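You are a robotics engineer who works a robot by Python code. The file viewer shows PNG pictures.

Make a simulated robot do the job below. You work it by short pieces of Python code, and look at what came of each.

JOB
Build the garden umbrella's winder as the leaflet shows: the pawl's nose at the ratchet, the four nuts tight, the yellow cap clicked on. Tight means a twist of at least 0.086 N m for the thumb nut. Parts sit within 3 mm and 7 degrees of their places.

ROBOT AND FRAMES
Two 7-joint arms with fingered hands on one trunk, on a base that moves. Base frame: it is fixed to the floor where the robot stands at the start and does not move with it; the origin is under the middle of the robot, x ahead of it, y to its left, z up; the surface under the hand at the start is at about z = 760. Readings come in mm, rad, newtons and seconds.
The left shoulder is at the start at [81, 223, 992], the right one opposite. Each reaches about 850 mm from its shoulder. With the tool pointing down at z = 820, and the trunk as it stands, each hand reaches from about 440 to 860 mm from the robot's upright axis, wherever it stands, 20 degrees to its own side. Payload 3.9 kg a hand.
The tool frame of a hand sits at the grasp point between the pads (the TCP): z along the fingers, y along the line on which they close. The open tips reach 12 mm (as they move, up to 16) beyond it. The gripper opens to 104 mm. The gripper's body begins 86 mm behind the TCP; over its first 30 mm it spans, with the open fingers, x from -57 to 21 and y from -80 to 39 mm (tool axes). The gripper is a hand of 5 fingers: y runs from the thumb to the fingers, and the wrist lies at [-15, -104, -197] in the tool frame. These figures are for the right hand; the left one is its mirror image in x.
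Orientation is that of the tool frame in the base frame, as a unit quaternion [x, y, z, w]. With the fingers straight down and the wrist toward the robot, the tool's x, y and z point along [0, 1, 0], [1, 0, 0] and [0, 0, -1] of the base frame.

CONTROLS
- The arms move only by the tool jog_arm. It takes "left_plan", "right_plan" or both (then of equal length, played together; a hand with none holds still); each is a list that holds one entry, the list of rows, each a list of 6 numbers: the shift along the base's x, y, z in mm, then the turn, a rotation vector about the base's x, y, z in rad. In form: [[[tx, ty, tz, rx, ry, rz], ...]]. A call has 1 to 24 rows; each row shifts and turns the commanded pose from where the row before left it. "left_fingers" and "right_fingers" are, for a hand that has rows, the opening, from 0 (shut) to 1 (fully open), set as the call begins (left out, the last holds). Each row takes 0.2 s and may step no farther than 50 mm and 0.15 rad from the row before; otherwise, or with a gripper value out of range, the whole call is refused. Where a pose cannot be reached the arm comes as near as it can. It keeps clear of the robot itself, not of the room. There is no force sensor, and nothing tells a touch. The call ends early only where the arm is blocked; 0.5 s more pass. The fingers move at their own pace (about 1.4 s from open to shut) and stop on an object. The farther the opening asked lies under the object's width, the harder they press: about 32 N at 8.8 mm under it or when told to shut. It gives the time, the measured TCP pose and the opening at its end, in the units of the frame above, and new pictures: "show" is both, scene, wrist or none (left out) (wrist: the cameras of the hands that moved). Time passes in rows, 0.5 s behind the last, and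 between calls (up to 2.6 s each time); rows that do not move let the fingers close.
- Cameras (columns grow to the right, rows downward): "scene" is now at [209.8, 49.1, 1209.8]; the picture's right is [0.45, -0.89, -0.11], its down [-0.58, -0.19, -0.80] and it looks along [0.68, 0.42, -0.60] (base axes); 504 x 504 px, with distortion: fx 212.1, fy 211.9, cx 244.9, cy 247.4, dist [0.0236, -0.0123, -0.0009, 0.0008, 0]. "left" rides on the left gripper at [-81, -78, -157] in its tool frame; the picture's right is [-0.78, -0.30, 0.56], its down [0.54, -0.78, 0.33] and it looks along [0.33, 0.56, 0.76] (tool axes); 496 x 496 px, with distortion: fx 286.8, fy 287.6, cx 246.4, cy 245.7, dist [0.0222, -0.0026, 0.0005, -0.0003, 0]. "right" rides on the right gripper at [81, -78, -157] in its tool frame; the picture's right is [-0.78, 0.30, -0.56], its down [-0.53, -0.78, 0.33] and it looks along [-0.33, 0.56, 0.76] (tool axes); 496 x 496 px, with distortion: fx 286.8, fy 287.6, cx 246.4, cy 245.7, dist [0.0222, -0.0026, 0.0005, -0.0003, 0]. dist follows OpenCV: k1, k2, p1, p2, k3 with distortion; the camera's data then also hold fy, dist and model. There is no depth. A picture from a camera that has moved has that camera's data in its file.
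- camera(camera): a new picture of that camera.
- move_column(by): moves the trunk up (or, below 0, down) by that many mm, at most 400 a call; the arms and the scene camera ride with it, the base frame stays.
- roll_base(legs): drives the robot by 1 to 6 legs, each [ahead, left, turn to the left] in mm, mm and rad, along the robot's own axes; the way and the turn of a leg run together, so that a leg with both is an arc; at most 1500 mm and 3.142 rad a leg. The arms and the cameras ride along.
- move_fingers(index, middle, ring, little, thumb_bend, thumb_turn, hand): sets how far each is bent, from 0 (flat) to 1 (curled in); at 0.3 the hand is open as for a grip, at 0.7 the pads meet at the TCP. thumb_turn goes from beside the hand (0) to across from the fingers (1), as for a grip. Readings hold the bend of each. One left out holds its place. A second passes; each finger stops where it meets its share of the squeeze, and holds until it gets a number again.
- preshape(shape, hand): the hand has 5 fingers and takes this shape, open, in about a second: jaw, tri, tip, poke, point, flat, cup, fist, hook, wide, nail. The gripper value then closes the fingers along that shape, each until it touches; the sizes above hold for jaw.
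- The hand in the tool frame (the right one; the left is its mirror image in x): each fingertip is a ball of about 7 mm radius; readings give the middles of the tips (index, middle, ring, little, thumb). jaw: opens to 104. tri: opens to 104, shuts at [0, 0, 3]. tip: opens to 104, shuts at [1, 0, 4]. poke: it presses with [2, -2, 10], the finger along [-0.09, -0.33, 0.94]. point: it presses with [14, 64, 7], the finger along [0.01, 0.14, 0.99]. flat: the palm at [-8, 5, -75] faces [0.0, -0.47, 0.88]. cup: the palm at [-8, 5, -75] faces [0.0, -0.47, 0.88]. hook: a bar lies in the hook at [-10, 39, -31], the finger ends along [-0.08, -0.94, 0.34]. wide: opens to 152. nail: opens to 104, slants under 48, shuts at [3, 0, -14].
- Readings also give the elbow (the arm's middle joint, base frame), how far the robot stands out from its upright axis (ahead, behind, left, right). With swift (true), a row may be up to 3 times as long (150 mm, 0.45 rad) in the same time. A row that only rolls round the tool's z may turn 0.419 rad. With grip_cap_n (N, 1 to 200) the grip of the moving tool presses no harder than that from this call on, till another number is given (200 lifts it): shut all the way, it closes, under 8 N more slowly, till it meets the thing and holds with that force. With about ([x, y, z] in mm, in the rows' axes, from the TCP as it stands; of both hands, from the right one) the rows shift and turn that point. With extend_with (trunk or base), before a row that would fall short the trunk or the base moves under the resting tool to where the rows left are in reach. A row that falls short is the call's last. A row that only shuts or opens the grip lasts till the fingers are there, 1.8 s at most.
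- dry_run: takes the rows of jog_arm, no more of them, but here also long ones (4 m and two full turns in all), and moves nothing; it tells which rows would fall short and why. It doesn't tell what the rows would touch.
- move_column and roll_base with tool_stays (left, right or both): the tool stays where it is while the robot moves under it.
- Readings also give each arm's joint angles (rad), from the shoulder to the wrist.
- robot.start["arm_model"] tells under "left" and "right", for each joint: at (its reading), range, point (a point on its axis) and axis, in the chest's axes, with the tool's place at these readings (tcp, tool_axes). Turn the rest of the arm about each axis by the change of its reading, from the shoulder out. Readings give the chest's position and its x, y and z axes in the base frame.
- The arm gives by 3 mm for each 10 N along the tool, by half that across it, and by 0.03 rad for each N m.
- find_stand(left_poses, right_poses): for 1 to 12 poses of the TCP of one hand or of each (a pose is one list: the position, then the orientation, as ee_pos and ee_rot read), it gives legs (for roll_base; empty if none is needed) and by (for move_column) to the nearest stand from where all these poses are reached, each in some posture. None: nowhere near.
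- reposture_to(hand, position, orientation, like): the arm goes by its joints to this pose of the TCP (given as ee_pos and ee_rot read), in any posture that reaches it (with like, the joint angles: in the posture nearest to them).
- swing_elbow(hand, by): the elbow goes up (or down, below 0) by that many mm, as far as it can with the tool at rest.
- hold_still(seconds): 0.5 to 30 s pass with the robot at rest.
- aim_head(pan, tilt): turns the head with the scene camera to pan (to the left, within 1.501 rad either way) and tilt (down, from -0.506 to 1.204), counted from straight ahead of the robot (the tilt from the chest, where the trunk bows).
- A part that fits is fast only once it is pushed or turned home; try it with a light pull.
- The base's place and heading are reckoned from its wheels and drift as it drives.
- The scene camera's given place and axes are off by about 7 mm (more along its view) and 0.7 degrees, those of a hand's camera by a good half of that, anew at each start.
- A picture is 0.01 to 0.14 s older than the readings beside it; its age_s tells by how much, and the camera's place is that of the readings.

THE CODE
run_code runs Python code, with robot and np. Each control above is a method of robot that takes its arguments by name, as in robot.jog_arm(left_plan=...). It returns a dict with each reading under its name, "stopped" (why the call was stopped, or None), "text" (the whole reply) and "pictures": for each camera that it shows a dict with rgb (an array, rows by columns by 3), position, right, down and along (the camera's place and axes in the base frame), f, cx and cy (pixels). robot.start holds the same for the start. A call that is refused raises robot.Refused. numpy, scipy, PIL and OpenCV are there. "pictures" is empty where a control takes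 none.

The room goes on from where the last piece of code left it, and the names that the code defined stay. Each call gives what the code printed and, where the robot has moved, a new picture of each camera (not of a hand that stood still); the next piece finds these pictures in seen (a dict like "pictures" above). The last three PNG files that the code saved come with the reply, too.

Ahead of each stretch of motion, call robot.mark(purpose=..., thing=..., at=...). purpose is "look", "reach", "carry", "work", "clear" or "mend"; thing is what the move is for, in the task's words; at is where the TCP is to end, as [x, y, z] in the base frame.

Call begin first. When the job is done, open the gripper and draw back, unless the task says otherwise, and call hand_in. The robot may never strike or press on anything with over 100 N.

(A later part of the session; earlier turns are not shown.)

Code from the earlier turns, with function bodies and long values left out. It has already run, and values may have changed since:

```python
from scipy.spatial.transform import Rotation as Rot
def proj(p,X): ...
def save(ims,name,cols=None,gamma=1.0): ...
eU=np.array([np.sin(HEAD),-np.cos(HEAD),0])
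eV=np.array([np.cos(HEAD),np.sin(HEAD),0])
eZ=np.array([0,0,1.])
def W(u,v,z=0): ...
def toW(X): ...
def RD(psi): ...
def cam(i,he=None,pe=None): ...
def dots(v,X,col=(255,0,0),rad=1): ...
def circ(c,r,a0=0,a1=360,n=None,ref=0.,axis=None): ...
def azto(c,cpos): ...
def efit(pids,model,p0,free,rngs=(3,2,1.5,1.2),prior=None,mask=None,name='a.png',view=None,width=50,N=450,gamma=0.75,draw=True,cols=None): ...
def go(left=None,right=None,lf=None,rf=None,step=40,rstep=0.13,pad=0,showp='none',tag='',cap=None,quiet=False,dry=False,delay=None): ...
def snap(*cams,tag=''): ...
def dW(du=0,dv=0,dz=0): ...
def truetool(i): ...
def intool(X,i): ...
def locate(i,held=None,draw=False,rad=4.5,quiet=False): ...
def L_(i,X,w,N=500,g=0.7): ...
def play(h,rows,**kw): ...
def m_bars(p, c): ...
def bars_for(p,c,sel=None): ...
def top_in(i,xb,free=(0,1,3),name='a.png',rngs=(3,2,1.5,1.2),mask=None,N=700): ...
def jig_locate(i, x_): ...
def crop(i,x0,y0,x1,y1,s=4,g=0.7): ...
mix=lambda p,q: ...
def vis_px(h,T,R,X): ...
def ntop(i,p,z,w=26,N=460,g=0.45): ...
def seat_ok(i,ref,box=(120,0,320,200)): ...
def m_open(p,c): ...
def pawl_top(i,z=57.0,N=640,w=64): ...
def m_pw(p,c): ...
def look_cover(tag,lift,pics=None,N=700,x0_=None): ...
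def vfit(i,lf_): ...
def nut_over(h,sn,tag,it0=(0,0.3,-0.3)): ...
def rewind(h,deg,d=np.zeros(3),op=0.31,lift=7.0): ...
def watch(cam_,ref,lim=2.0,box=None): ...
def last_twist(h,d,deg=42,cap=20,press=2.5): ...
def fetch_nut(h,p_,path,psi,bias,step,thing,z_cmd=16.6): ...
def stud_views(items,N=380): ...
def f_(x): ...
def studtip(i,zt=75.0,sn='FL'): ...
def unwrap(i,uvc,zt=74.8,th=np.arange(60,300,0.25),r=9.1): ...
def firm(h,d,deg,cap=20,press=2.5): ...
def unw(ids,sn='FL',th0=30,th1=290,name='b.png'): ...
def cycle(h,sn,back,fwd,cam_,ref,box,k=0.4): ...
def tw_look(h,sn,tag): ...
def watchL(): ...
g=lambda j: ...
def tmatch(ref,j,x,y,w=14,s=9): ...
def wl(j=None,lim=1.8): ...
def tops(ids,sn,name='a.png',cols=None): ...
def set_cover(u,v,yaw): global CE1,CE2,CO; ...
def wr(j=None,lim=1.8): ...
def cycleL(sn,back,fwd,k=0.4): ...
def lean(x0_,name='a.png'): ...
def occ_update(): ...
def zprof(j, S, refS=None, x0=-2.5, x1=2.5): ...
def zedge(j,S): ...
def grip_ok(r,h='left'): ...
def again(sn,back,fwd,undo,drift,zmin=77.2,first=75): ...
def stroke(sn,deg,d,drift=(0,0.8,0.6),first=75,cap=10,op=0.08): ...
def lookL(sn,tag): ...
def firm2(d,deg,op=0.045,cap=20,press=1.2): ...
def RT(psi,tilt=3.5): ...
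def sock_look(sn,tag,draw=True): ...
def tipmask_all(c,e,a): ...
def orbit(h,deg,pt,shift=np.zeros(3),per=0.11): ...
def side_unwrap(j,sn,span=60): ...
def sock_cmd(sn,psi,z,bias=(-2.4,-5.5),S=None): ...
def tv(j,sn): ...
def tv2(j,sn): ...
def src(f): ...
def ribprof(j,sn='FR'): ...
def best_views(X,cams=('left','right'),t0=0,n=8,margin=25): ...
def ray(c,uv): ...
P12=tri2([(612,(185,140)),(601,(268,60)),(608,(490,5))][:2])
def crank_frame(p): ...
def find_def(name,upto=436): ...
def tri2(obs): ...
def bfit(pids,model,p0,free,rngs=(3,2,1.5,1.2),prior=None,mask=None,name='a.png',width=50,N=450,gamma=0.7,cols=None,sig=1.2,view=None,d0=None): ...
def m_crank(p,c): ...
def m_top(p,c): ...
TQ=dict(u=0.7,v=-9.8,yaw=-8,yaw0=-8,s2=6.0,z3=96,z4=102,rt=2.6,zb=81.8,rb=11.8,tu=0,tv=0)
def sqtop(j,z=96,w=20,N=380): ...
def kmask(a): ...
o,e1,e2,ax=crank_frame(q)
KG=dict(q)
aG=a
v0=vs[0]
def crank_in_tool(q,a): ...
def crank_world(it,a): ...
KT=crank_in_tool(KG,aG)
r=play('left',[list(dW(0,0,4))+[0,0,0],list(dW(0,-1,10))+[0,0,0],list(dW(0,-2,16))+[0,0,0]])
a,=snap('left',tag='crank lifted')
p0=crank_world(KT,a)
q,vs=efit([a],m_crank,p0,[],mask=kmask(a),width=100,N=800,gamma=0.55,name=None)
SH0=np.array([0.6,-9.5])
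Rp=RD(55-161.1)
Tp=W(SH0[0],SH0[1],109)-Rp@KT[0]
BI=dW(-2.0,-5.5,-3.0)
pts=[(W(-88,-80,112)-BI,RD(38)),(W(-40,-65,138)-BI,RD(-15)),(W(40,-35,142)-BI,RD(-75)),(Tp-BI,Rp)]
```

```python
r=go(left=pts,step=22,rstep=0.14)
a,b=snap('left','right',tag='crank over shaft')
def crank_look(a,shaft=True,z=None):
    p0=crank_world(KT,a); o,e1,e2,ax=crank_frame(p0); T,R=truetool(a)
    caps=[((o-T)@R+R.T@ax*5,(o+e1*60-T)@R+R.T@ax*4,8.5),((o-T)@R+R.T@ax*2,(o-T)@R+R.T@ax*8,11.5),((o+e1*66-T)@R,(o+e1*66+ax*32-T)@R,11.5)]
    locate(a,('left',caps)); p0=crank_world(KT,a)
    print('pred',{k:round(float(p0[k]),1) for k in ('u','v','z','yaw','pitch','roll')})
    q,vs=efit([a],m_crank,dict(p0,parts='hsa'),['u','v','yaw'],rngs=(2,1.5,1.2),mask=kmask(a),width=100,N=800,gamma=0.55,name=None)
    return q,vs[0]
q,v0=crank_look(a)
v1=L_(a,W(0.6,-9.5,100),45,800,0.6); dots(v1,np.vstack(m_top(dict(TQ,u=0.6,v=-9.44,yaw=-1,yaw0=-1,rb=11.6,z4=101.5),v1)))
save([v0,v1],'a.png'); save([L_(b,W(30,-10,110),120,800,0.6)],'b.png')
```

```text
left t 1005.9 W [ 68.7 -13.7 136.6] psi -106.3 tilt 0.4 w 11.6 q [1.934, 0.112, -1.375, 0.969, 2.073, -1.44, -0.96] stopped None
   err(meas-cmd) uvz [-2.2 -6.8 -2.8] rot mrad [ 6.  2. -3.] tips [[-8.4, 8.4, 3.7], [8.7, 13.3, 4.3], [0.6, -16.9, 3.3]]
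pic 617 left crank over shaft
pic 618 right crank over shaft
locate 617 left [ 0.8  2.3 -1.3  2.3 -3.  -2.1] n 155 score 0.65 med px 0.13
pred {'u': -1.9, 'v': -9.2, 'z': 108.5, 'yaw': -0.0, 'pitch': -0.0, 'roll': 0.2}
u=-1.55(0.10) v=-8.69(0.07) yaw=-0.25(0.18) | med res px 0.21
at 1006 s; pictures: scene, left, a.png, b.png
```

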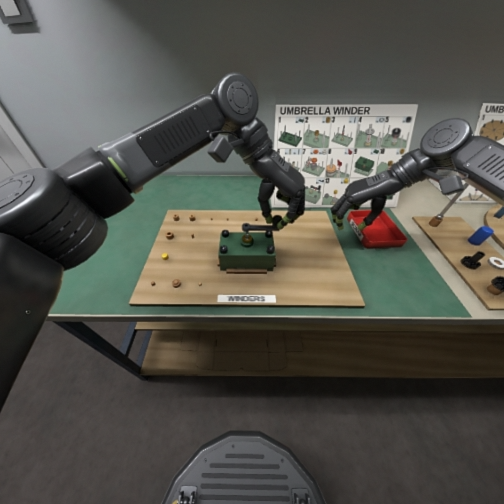

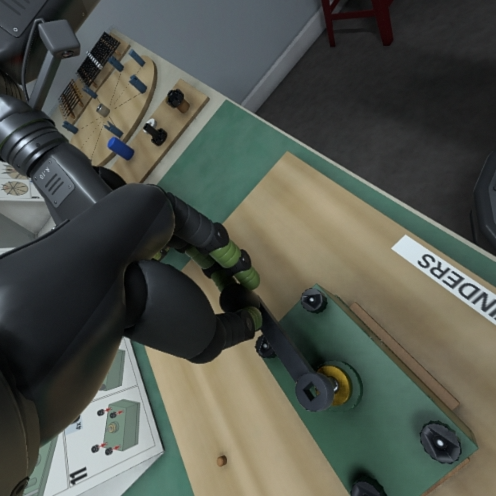

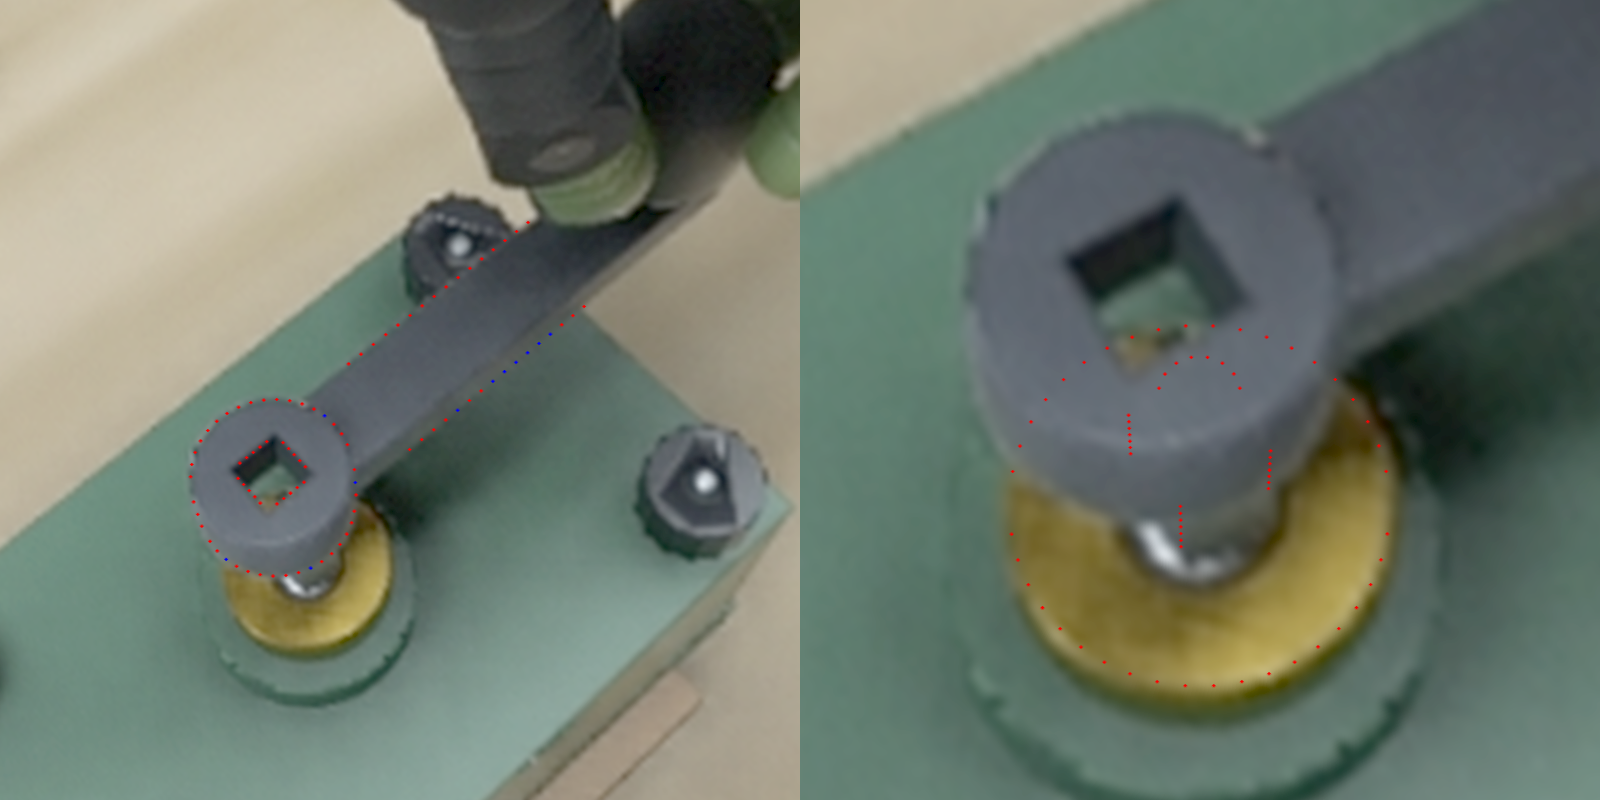

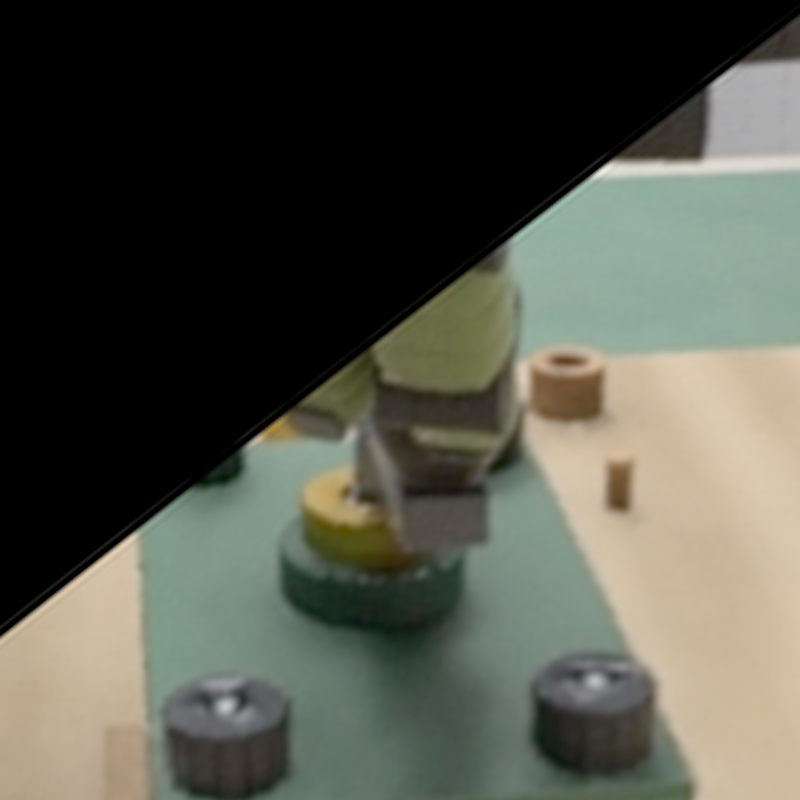

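```python
def holepx(j,x0=(314,390)):
    # corners of the square hole by four edge fits, in pixels
    p0=crank_world(KT,j); q,vs=efit([j],m_crank,dict(p0,parts='s',s=7.3),['u','v'],rngs=(1.5,1.2,1.0),name=None,draw=False)
    o,e1,e2,ax=crank_frame(q); return proj(cam(j),(o+ax*q['hh'])[None])[0].round(2)
for j in (615,616,617): print(j,holepx(j))
save([crop(j,280,355,350,425,8,0.6) for j in (615,616,617)],'a.png')
def m_bush(p,c):
    b=W(p['u'],p['v'],81.8); a=azto(b,c['position'])
    return [circ(b,p['rb'],-p['arc'],p['arc'],ref=a,n=30),circ(W(p['u'],p['v'],73.3),15.5,-80,80,ref=a,n=24)][:p.get('n',1)]
t,vt=efit([a],m_bush,dict(u=0.6,v=-9.5,rb=11.6,arc=95),['u','v'],rngs=(1.5,1.2,1.0),width=40,N=700,name=None)
t2,vt2=efit([616],m_top,dict(TQ,u=0.6,v=-9.5,yaw=-1,yaw0=-1,rb=11.6,z4=101.5),['u','v','yaw'],rngs=(2,1.5,1.2),width=34,N=700,name=None)
save([vt[0],vt2[0]],'b.png')
save([tv(a,'FR'),tv(585,'FR'),tv(a,'BL'),tv(a,'FL')],'c.png')
```

```text
u=-30.88(0.06) v=-99.05(0.07) | med res px 0.10
615 [311.47 390.5 ]
u=-30.79(0.06) v=-101.35(0.08) | med res px 0.11
616 [311.05 390.52]
u=-1.53(0.06) v=-8.69(0.07) | med res px 0.11
617 [310.6  390.93]
u=0.21(0.10) v=-9.70(0.06) | med res px 0.14
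u=0.41(0.02) v=-9.61(0.03) yaw=-1.35(0.99) | med res px 0.11
Traceback (most recent call last):
  File "code456", line 13, in <module>
    save([tv(a,'FR'),tv(585,'FR'),tv(a,'BL'),tv(a,'FL')],'c.png')
                                  ~~^^^^^^^^
  File "code415", line 7, in tv
    def tv(j,sn): return cv2.resize(ntop(j,studtip(j,sn=sn),75.0),(480,480))
                                           ~~~~~~~^^^^^^^^^
  File "code339", line 4, in studtip
    P=g[y0-3:y0+4,x0-3:x0+4]; w=np.clip(P-0.55*P.max(),0,None); Y,X=np.mgrid[-3:4,-3:4]; uv=np.array([x0+(w*X).sum()/w.sum(),y0+(w*Y).sum()/w.sum()])
                                                                                                          ~^~
ValueError: operands could not be broadcast together with shapes (4,7) (7,7)
at 1006 s; pictures: a.png, b.png
```

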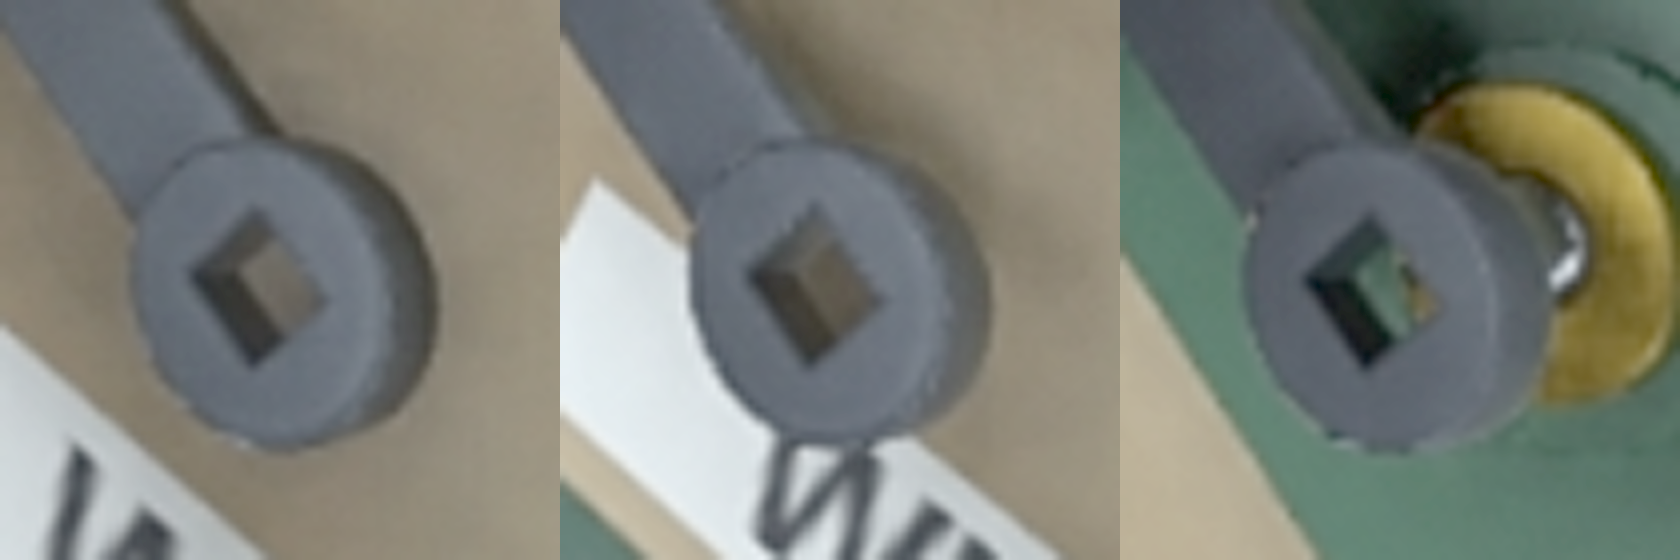

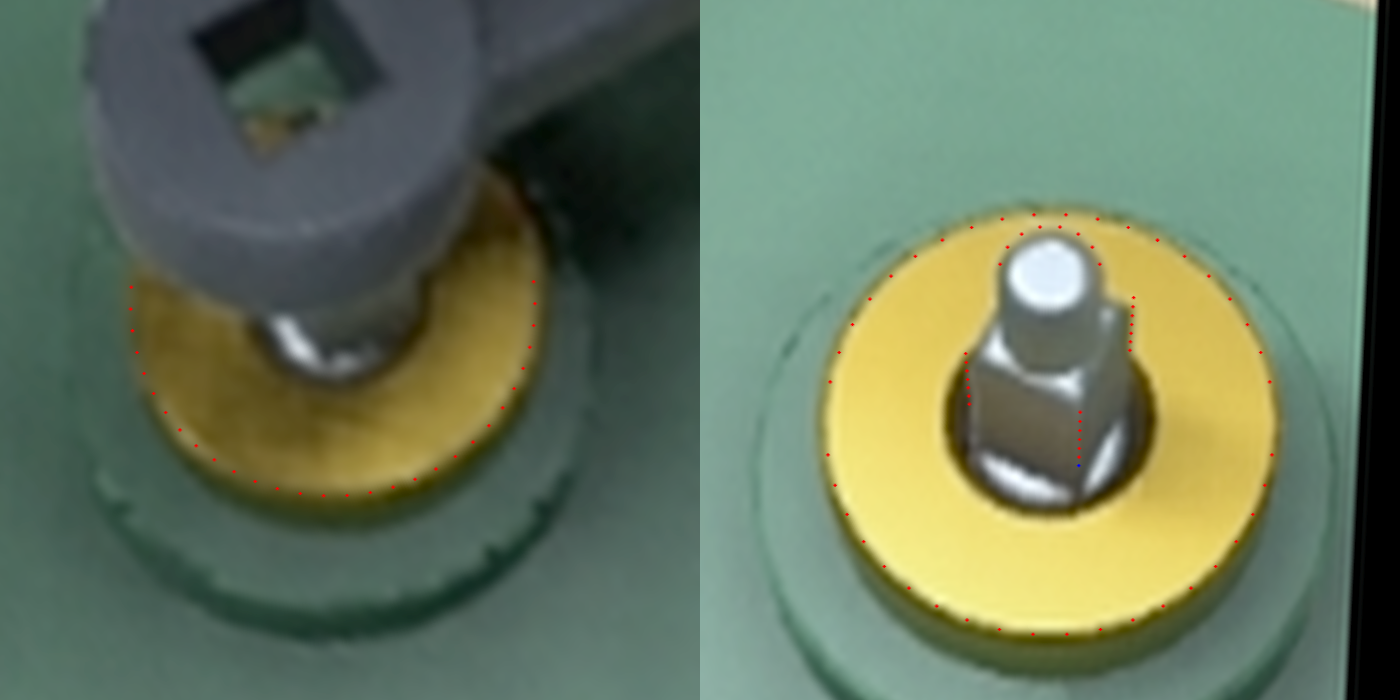

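```python
qq=dict(q); KT=crank_in_tool(qq,a)
r=play('left',[list(dW(1.9,-0.95,-5.5)/2)+[0,0,0]]*2)
def crank_step(tag):
    a,=snap('left',tag=tag); q,v0=crank_look(a)
    t,vt=efit([a],m_bush,dict(u=0.4,v=-9.6,rb=11.7,arc=75),['u','v'],rngs=(1.5,1.2,1.0),draw=False)
    print('hub - bush',round(q['u']-t['u'],2),round(q['v']-t['v'],2),'hole px',holepx(a),'true',toW(truetool(a)[0]).round(1))
    v1=L_(a,W(0.6,-9.5,q['z']+2),40,800,0.6)
    save([v0,v1],'a.png'); return a,q
a,q=crank_step('crank at tip')
```

```text
left t 1006.8 psi -106.1 err [-1.1 -7.4 -2.9] rot [8. 5. 1.] tips [[-8.4, 8.4, 3.7], [8.7, 13.3, 4.3], [0.6, -16.9, 3.3]] None
pic 619 left crank at tip
locate 619 left [ 1.8  3.1 -1.6  1.2 -6.4 -5.1] n 148 score 0.57 med px 0.13
pred {'u': 0.7, 'v': -9.3, 'z': 102.7, 'yaw': -0.2, 'pitch': -0.1, 'roll': 0.2}
u=0.76(0.06) v=-9.38(0.05) yaw=0.04(0.19) | med res px 0.14
u=0.19(0.08) v=-9.61(0.08) | med res px 0.21
u=0.67(0.06) v=-9.30(0.06) | med res px 0.09
hub - bush 0.57 0.24 hole px [310.63 390.99] true [ 68.8 -13.1 129.4]
at 1007 s; pictures: scene, left, a.png
```

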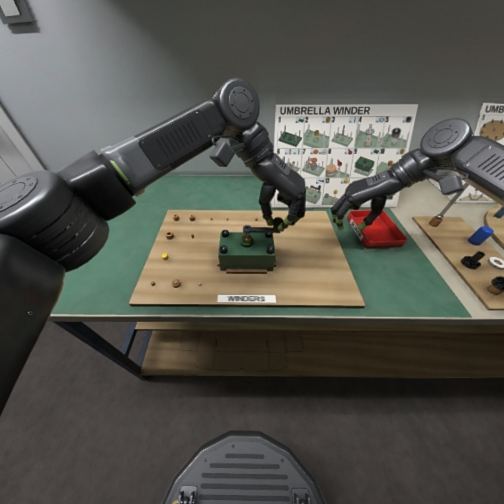

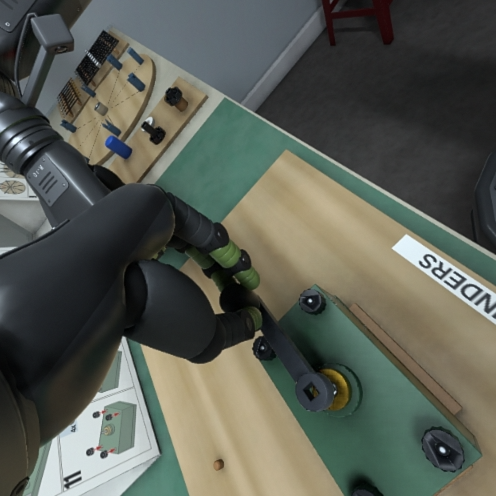

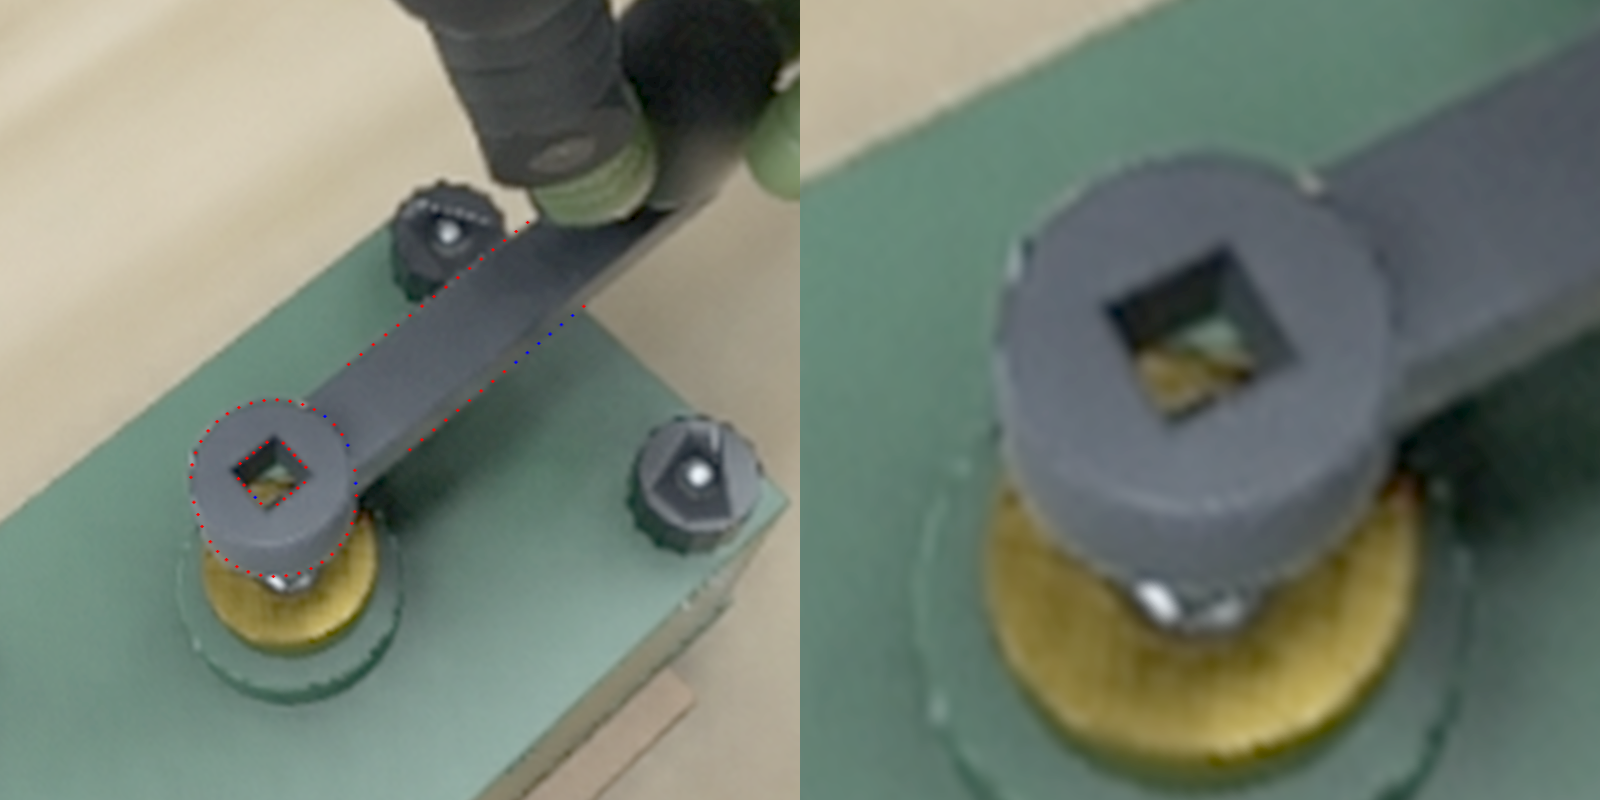

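```python
r=play('left',[list(dW(-0.3,-0.2,-6.0)/3)+[0,0,0]]*3)
a,q=crank_step('crank on stub')
```

```text
left t 1007.7 psi -106.1 err [-2.3 -6.  -4.2] rot [8. 5. 1.] tips [[-8.4, 8.4, 3.7], [8.7, 13.3, 4.3], [0.6, -16.9, 3.3]] None
pic 620 left crank on stub
locate 620 left [ 0.8  2.1 -1.   1.6 -5.6 -5.2] n 147 score 0.66 med px 0.14
pred {'u': -0.0, 'v': -9.3, 'z': 96.1, 'yaw': -0.2, 'pitch': -0.1, 'roll': 0.1}
u=-0.27(0.08) v=-9.35(0.07) yaw=0.01(0.18) | med res px 0.18
u=0.09(0.07) v=-9.63(0.07) | med res px 0.22
u=-0.07(0.06) v=-9.30(0.07) | med res px 0.11
hub - bush -0.35 0.28 hole px [310.65 390.98] true [ 68.1 -13.1 122.7]
at 1008 s; pictures: scene, left, a.png
```

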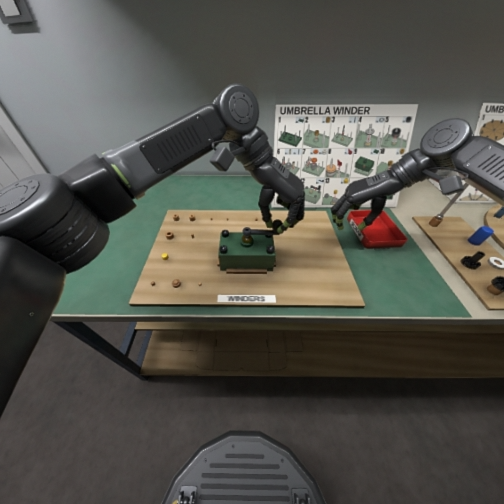

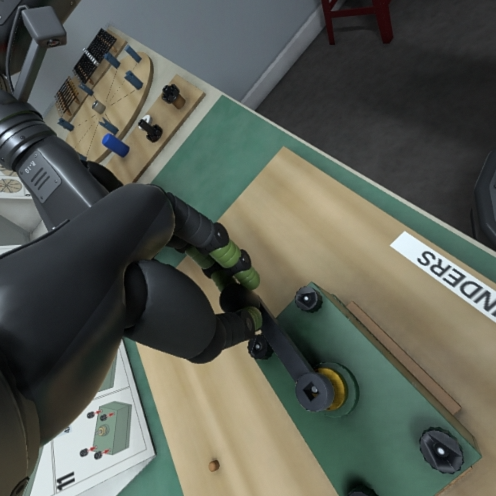

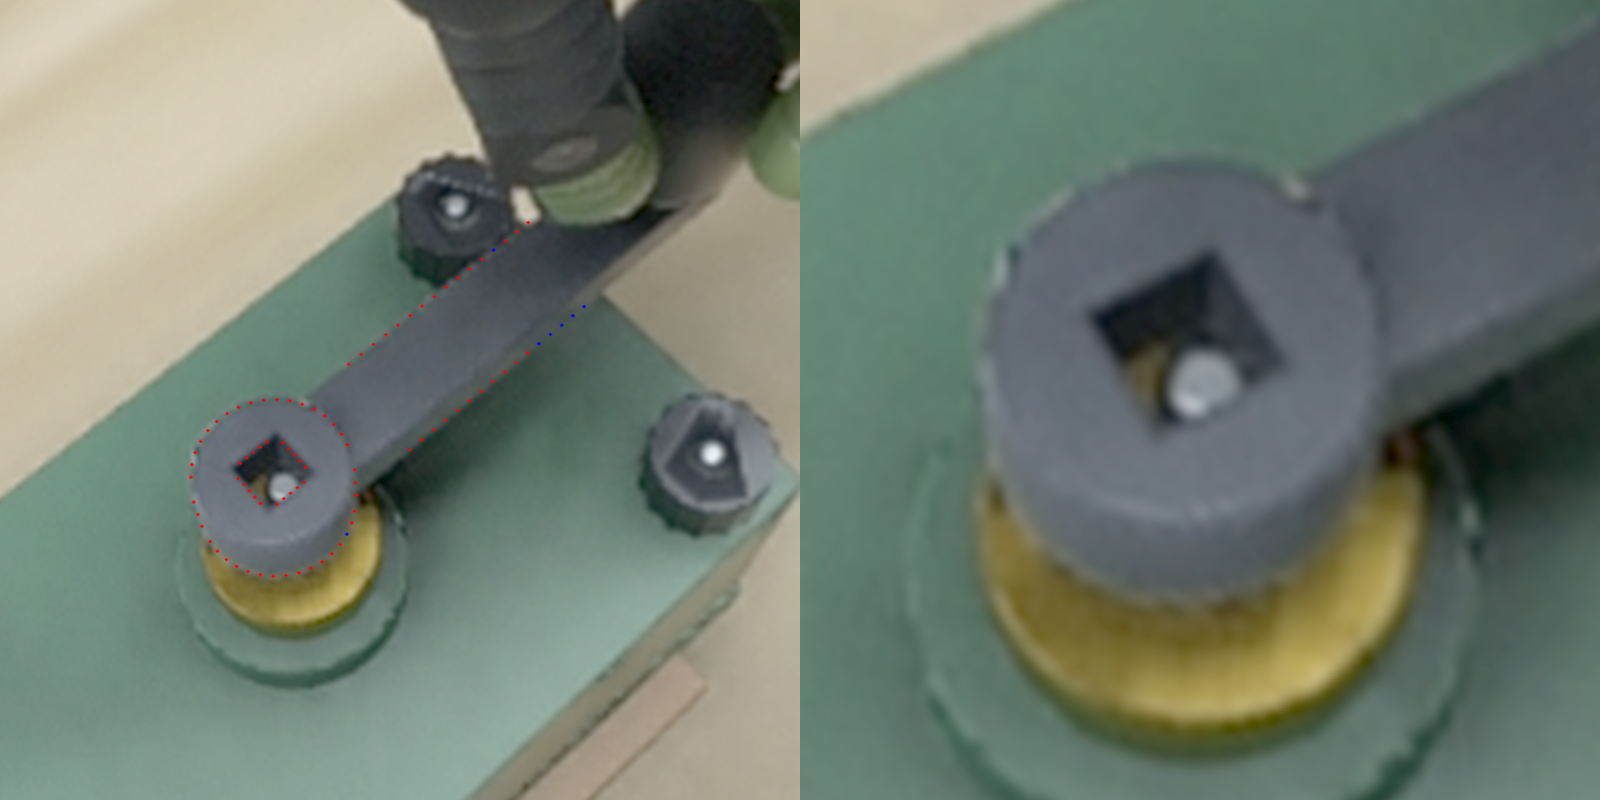

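```python
r=play('left',[list(dW(0.7,-0.6,-0.3))+[0,0,0]]+[list(dW(0.05,0,-6.0)/3)+[0,0,0]]*3)
a,q=crank_step('crank on square')
```

```text
left t 1008.8 psi -106.1 err [-2.5 -6.6 -3.1] rot [8. 5. 1.] tips [[-8.4, 8.4, 3.7], [8.7, 13.3, 4.3], [0.6, -16.9, 3.3]] None
pic 621 left crank on square
locate 621 left [ 0.9  1.5 -1.   1.8 -5.6 -5.6] n 141 score 0.64 med px 0.14
pred {'u': 1.1, 'v': -10.4, 'z': 90.9, 'yaw': -0.2, 'pitch': -0.1, 'roll': 0.1}
u=0.86(0.07) v=-10.46(0.05) yaw=-0.18(0.19) | med res px 0.16
u=0.05(0.06) v=-9.66(0.08) | med res px 0.18
u=1.11(0.05) v=-10.37(0.06) | med res px 0.10
hub - bush 0.81 -0.81 hole px [310.55 391.03] true [ 69.3 -14.2 117.5]
at 1009 s; pictures: scene, left, a.png
```

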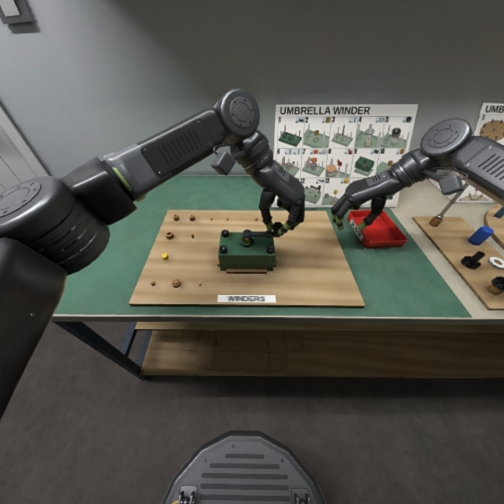

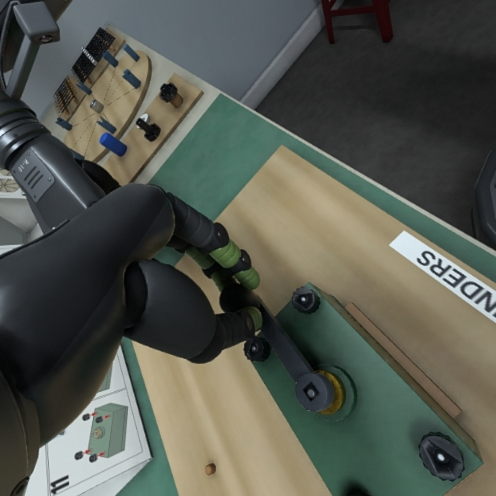

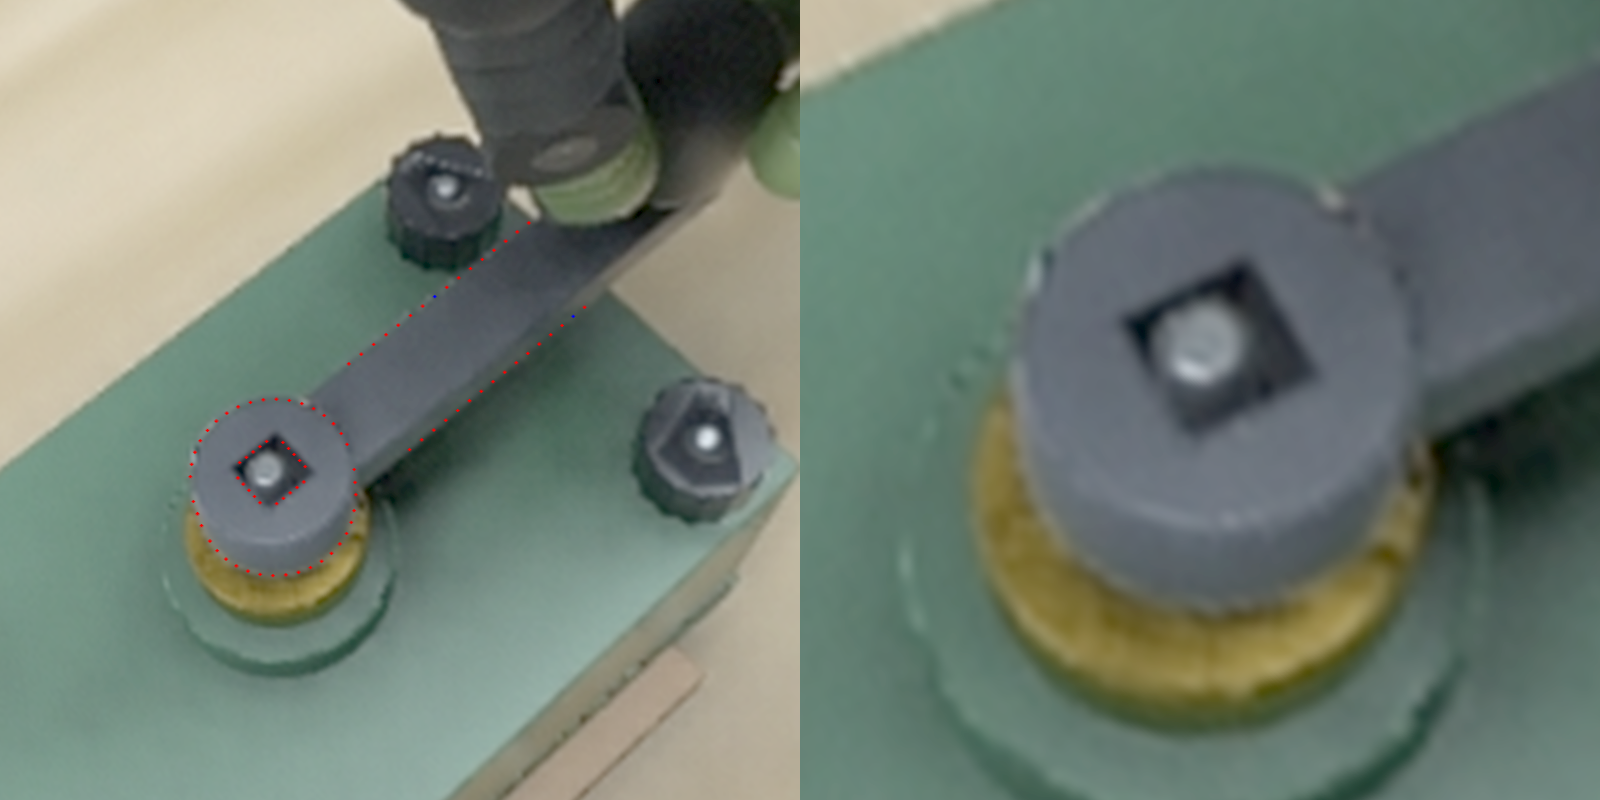

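```python
r=play('left',[list(dW(-0.4,0.35,-2.0))+[0,0,0]]+[list(dW(0,0,-7.0)/3)+[0,0,0]]*3)
a,q=crank_step('crank down')
b=wr(lim=3); save([L_(b,W(30,-10,90),120,800,0.6)],'b.png')
```

```text
left t 1010.0 psi -106.1 err [-1.7 -6.9 -2.3] rot [8. 5. 1.] tips [[-8.4, 8.4, 3.7], [8.7, 13.3, 4.3], [0.6, -16.9, 3.3]] None
pic 622 left crank down
locate 622 left [ 1.   1.9 -1.3  1.4 -5.5 -4.8] n 137 score 0.61 med px 0.15
pred {'u': 1.2, 'v': -10.3, 'z': 82.3, 'yaw': -0.2, 'pitch': -0.1, 'roll': 0.1}
u=0.88(0.06) v=-10.00(0.05) yaw=-0.38(0.16) | med res px 0.12
u=0.10(0.06) v=-9.52(0.08) | med res px 0.21
u=1.28(0.10) v=-9.88(0.08) | med res px 0.10
hub - bush 0.78 -0.48 hole px [310.1  391.33] true [ 69.4 -14.  109. ]
pic 623 right watch
  winder px [-0.25  0.25] [-1.    0.25] [-0.5   0.25] ref [-0.25  0.75]
at 1010 s; pictures: scene, left, a.png, b.png
```

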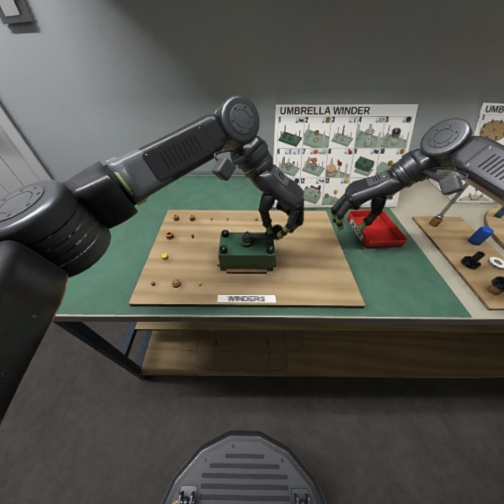

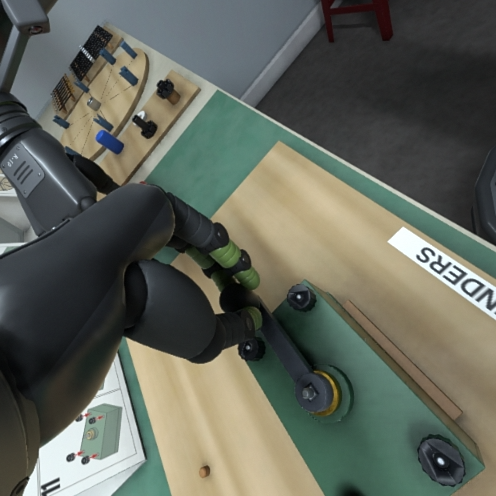

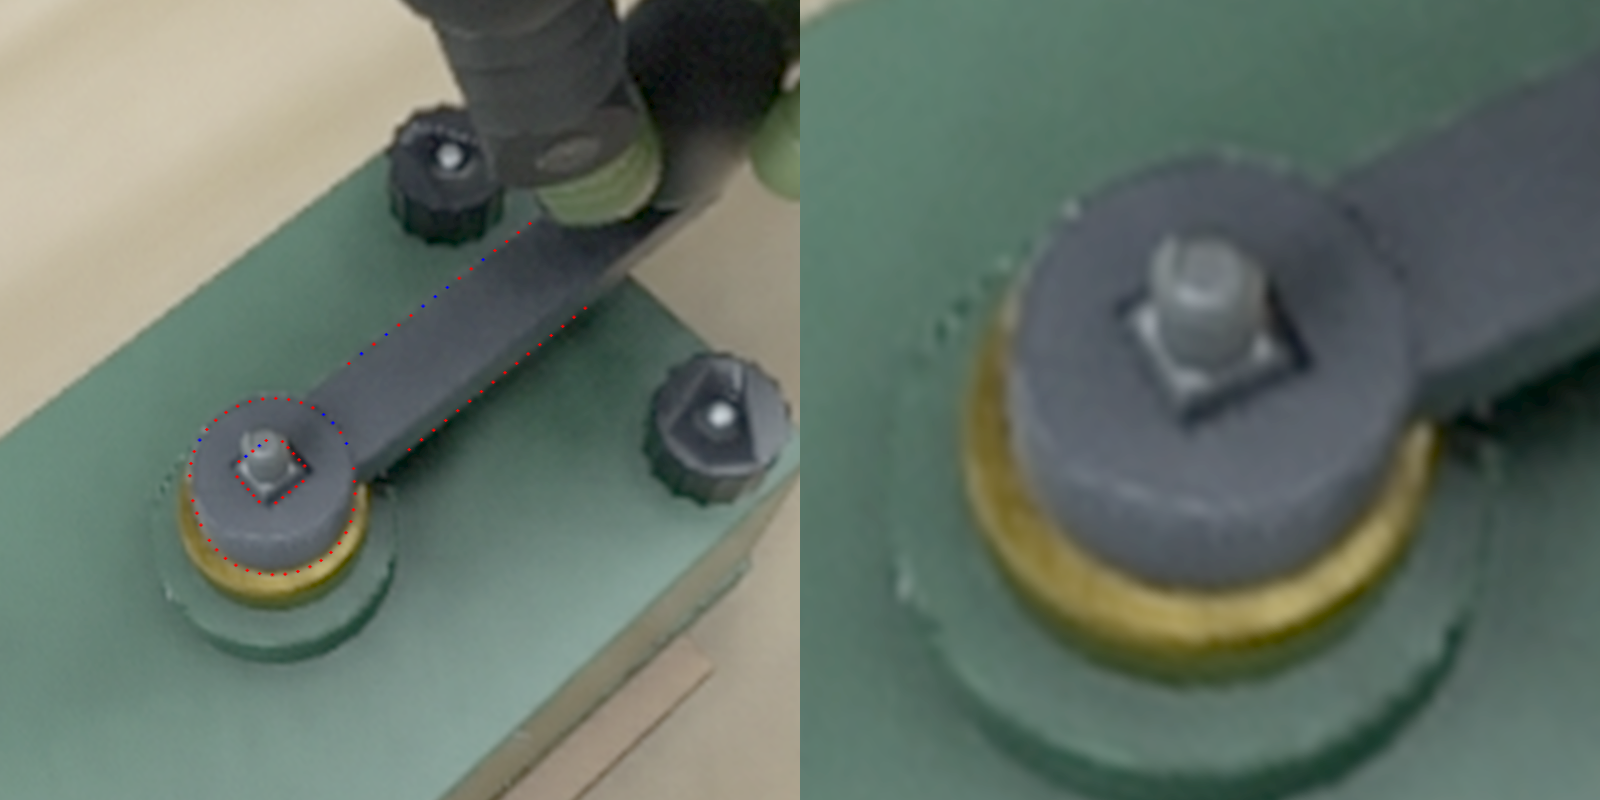

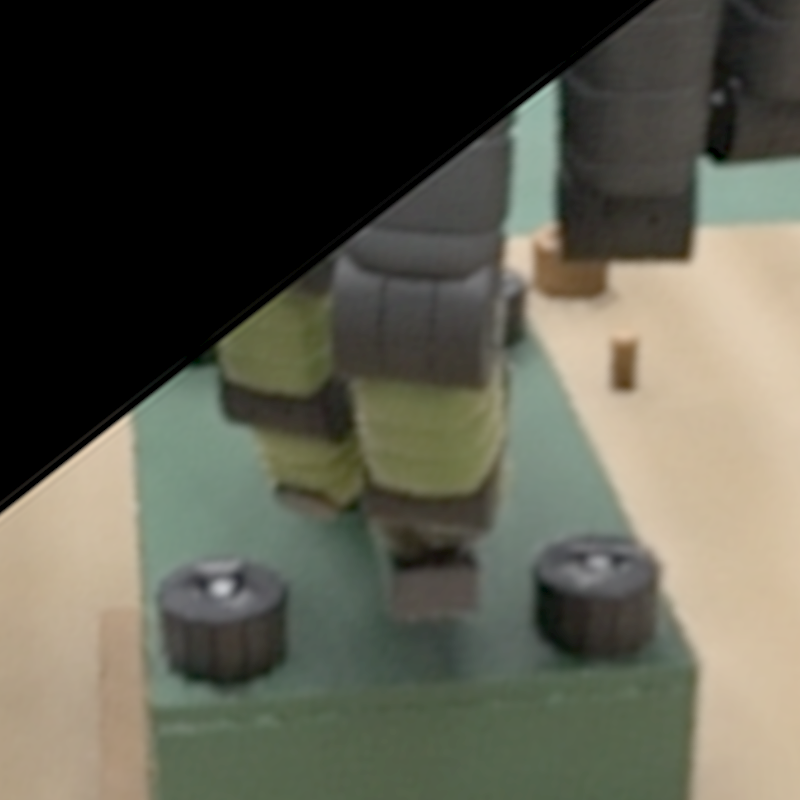

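```python
bv=best_views(W(-211,-8,12),t0=0,n=500,margin=25)
sel=[]
for b_ in bv:
    if b_[0]<300 and all(abs(b_[4]-s[4])>15 or abs(b_[3]-s[3])>8 for s in sel): sel.append(b_)
print(sel)
save([L_(s[1],W(-211,-8,12),36,380,0.8)['rgb'] for s in sel[:10]],'a.png',5)
P13=P12+dW(75,0,0); bv=best_views(P13,n=60,margin=40); print(bv)
sel2=[]
for b_ in bv:
    if all(abs(b_[4]-s[4])>4 or abs(b_[0]-s[0])>15 for s in sel2): sel2.append(b_)
save([L_(b_[1],P13+dW(35,0,0),170,640,1.0)['rgb'] for b_ in sel2[:6]],'b.png',3)
```

```text
[(182, 167, 'left', 61, 104), (184, 172, 'left', 63, -96), (198, 84, 'left', 69, -34), (211, 278, 'left', 50, -29), (238, 143, 'left', 43, -119), (240, 33, 'left', 72, -3), (240, 66, 'left', 81, -63), (242, 318, 'left', 78, -94), (291, 614, 'left', 37, -11)]
[(452, 470, 'right', 28, -151), (453, 474, 'right', 29, -152), (459, 579, 'left', 26, -119), (461, 468, 'right', 27, -148), (477, 581, 'left', 25, -123), (489, 583, 'left', 24, -126), (504, 595, 'left', 24, -117), (516, 612, 'left', 23, -118), (522, 571, 'left', 23, -120), (532, 151, 'left', 20, -132), (532, 153, 'left', 20, -132), (533, 573, 'left', 22, -123), (535, 149, 'left', 21, -132), (541, 102, 'left', 22, -134), (541, 106, 'left', 19, -133), (541, 108, 'left', 19, -133), (543, 587, 'left', 22, -134), (546, 104, 'left', 21, -134), (565, 330, 'left', 21, -140), (565, 387, 'left', 21, -140), (568, 328, 'left', 21, -141), (576, 50, 'left', 12, -155), (577, 49, 'left', 12, -155), (578, 46, 'left', 12, -155), (578, 48, 'left', 12, -155), (579, 1, 'right', 39, -108), (580, 51, 'left', 14, -155), (580, 53, 'left', 14, -155), (582, 44, 'left', 15, -154), (596, 42, 'left', 20, -155), (604, 129, 'left', 21, -148), (604, 131, 'left', 21, -148), (604, 133, 'left', 21, -148), (604, 135, 'left', 21, -148),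 (604, 137, 'left', 21, -148), (604, 139, 'left', 21, -148), (609, 64, 'left', 21, -149), (609, 66, 'left', 21, -149), (609, 68, 'left', 21, -149), (609, 70, 'left', 21, -149), (609, 72, 'left', 21, -149), (609, 74, 'left', 21, -149), (609, 76, 'left', 21, -149), (609, 78, 'left', 21, -149), (609, 80, 'left', 21, -149), (610, 62, 'left', 21, -149), (615, 155, 'left', 21, -148), (615, 159, 'left', 21, -148), (615, 161, 'left', 21, -148), (616, 157, 'left', 21, -148), (619, 293, 'left', 21, -147), (621, 203, 'left', 21, -147), (621, 205, 'left', 21, -147), (621, 207, 'left', 21, -147), (621, 211, 'left', 21, -147), (621, 215, 'left', 21, -147), (621, 217, 'left', 21, -147), (621, 219, 'left', 21, -147), (621, 221, 'left', 21, -147), (621, 223, 'left', 21, -147)]
at 1010 s; pictures: a.png, b.png
```

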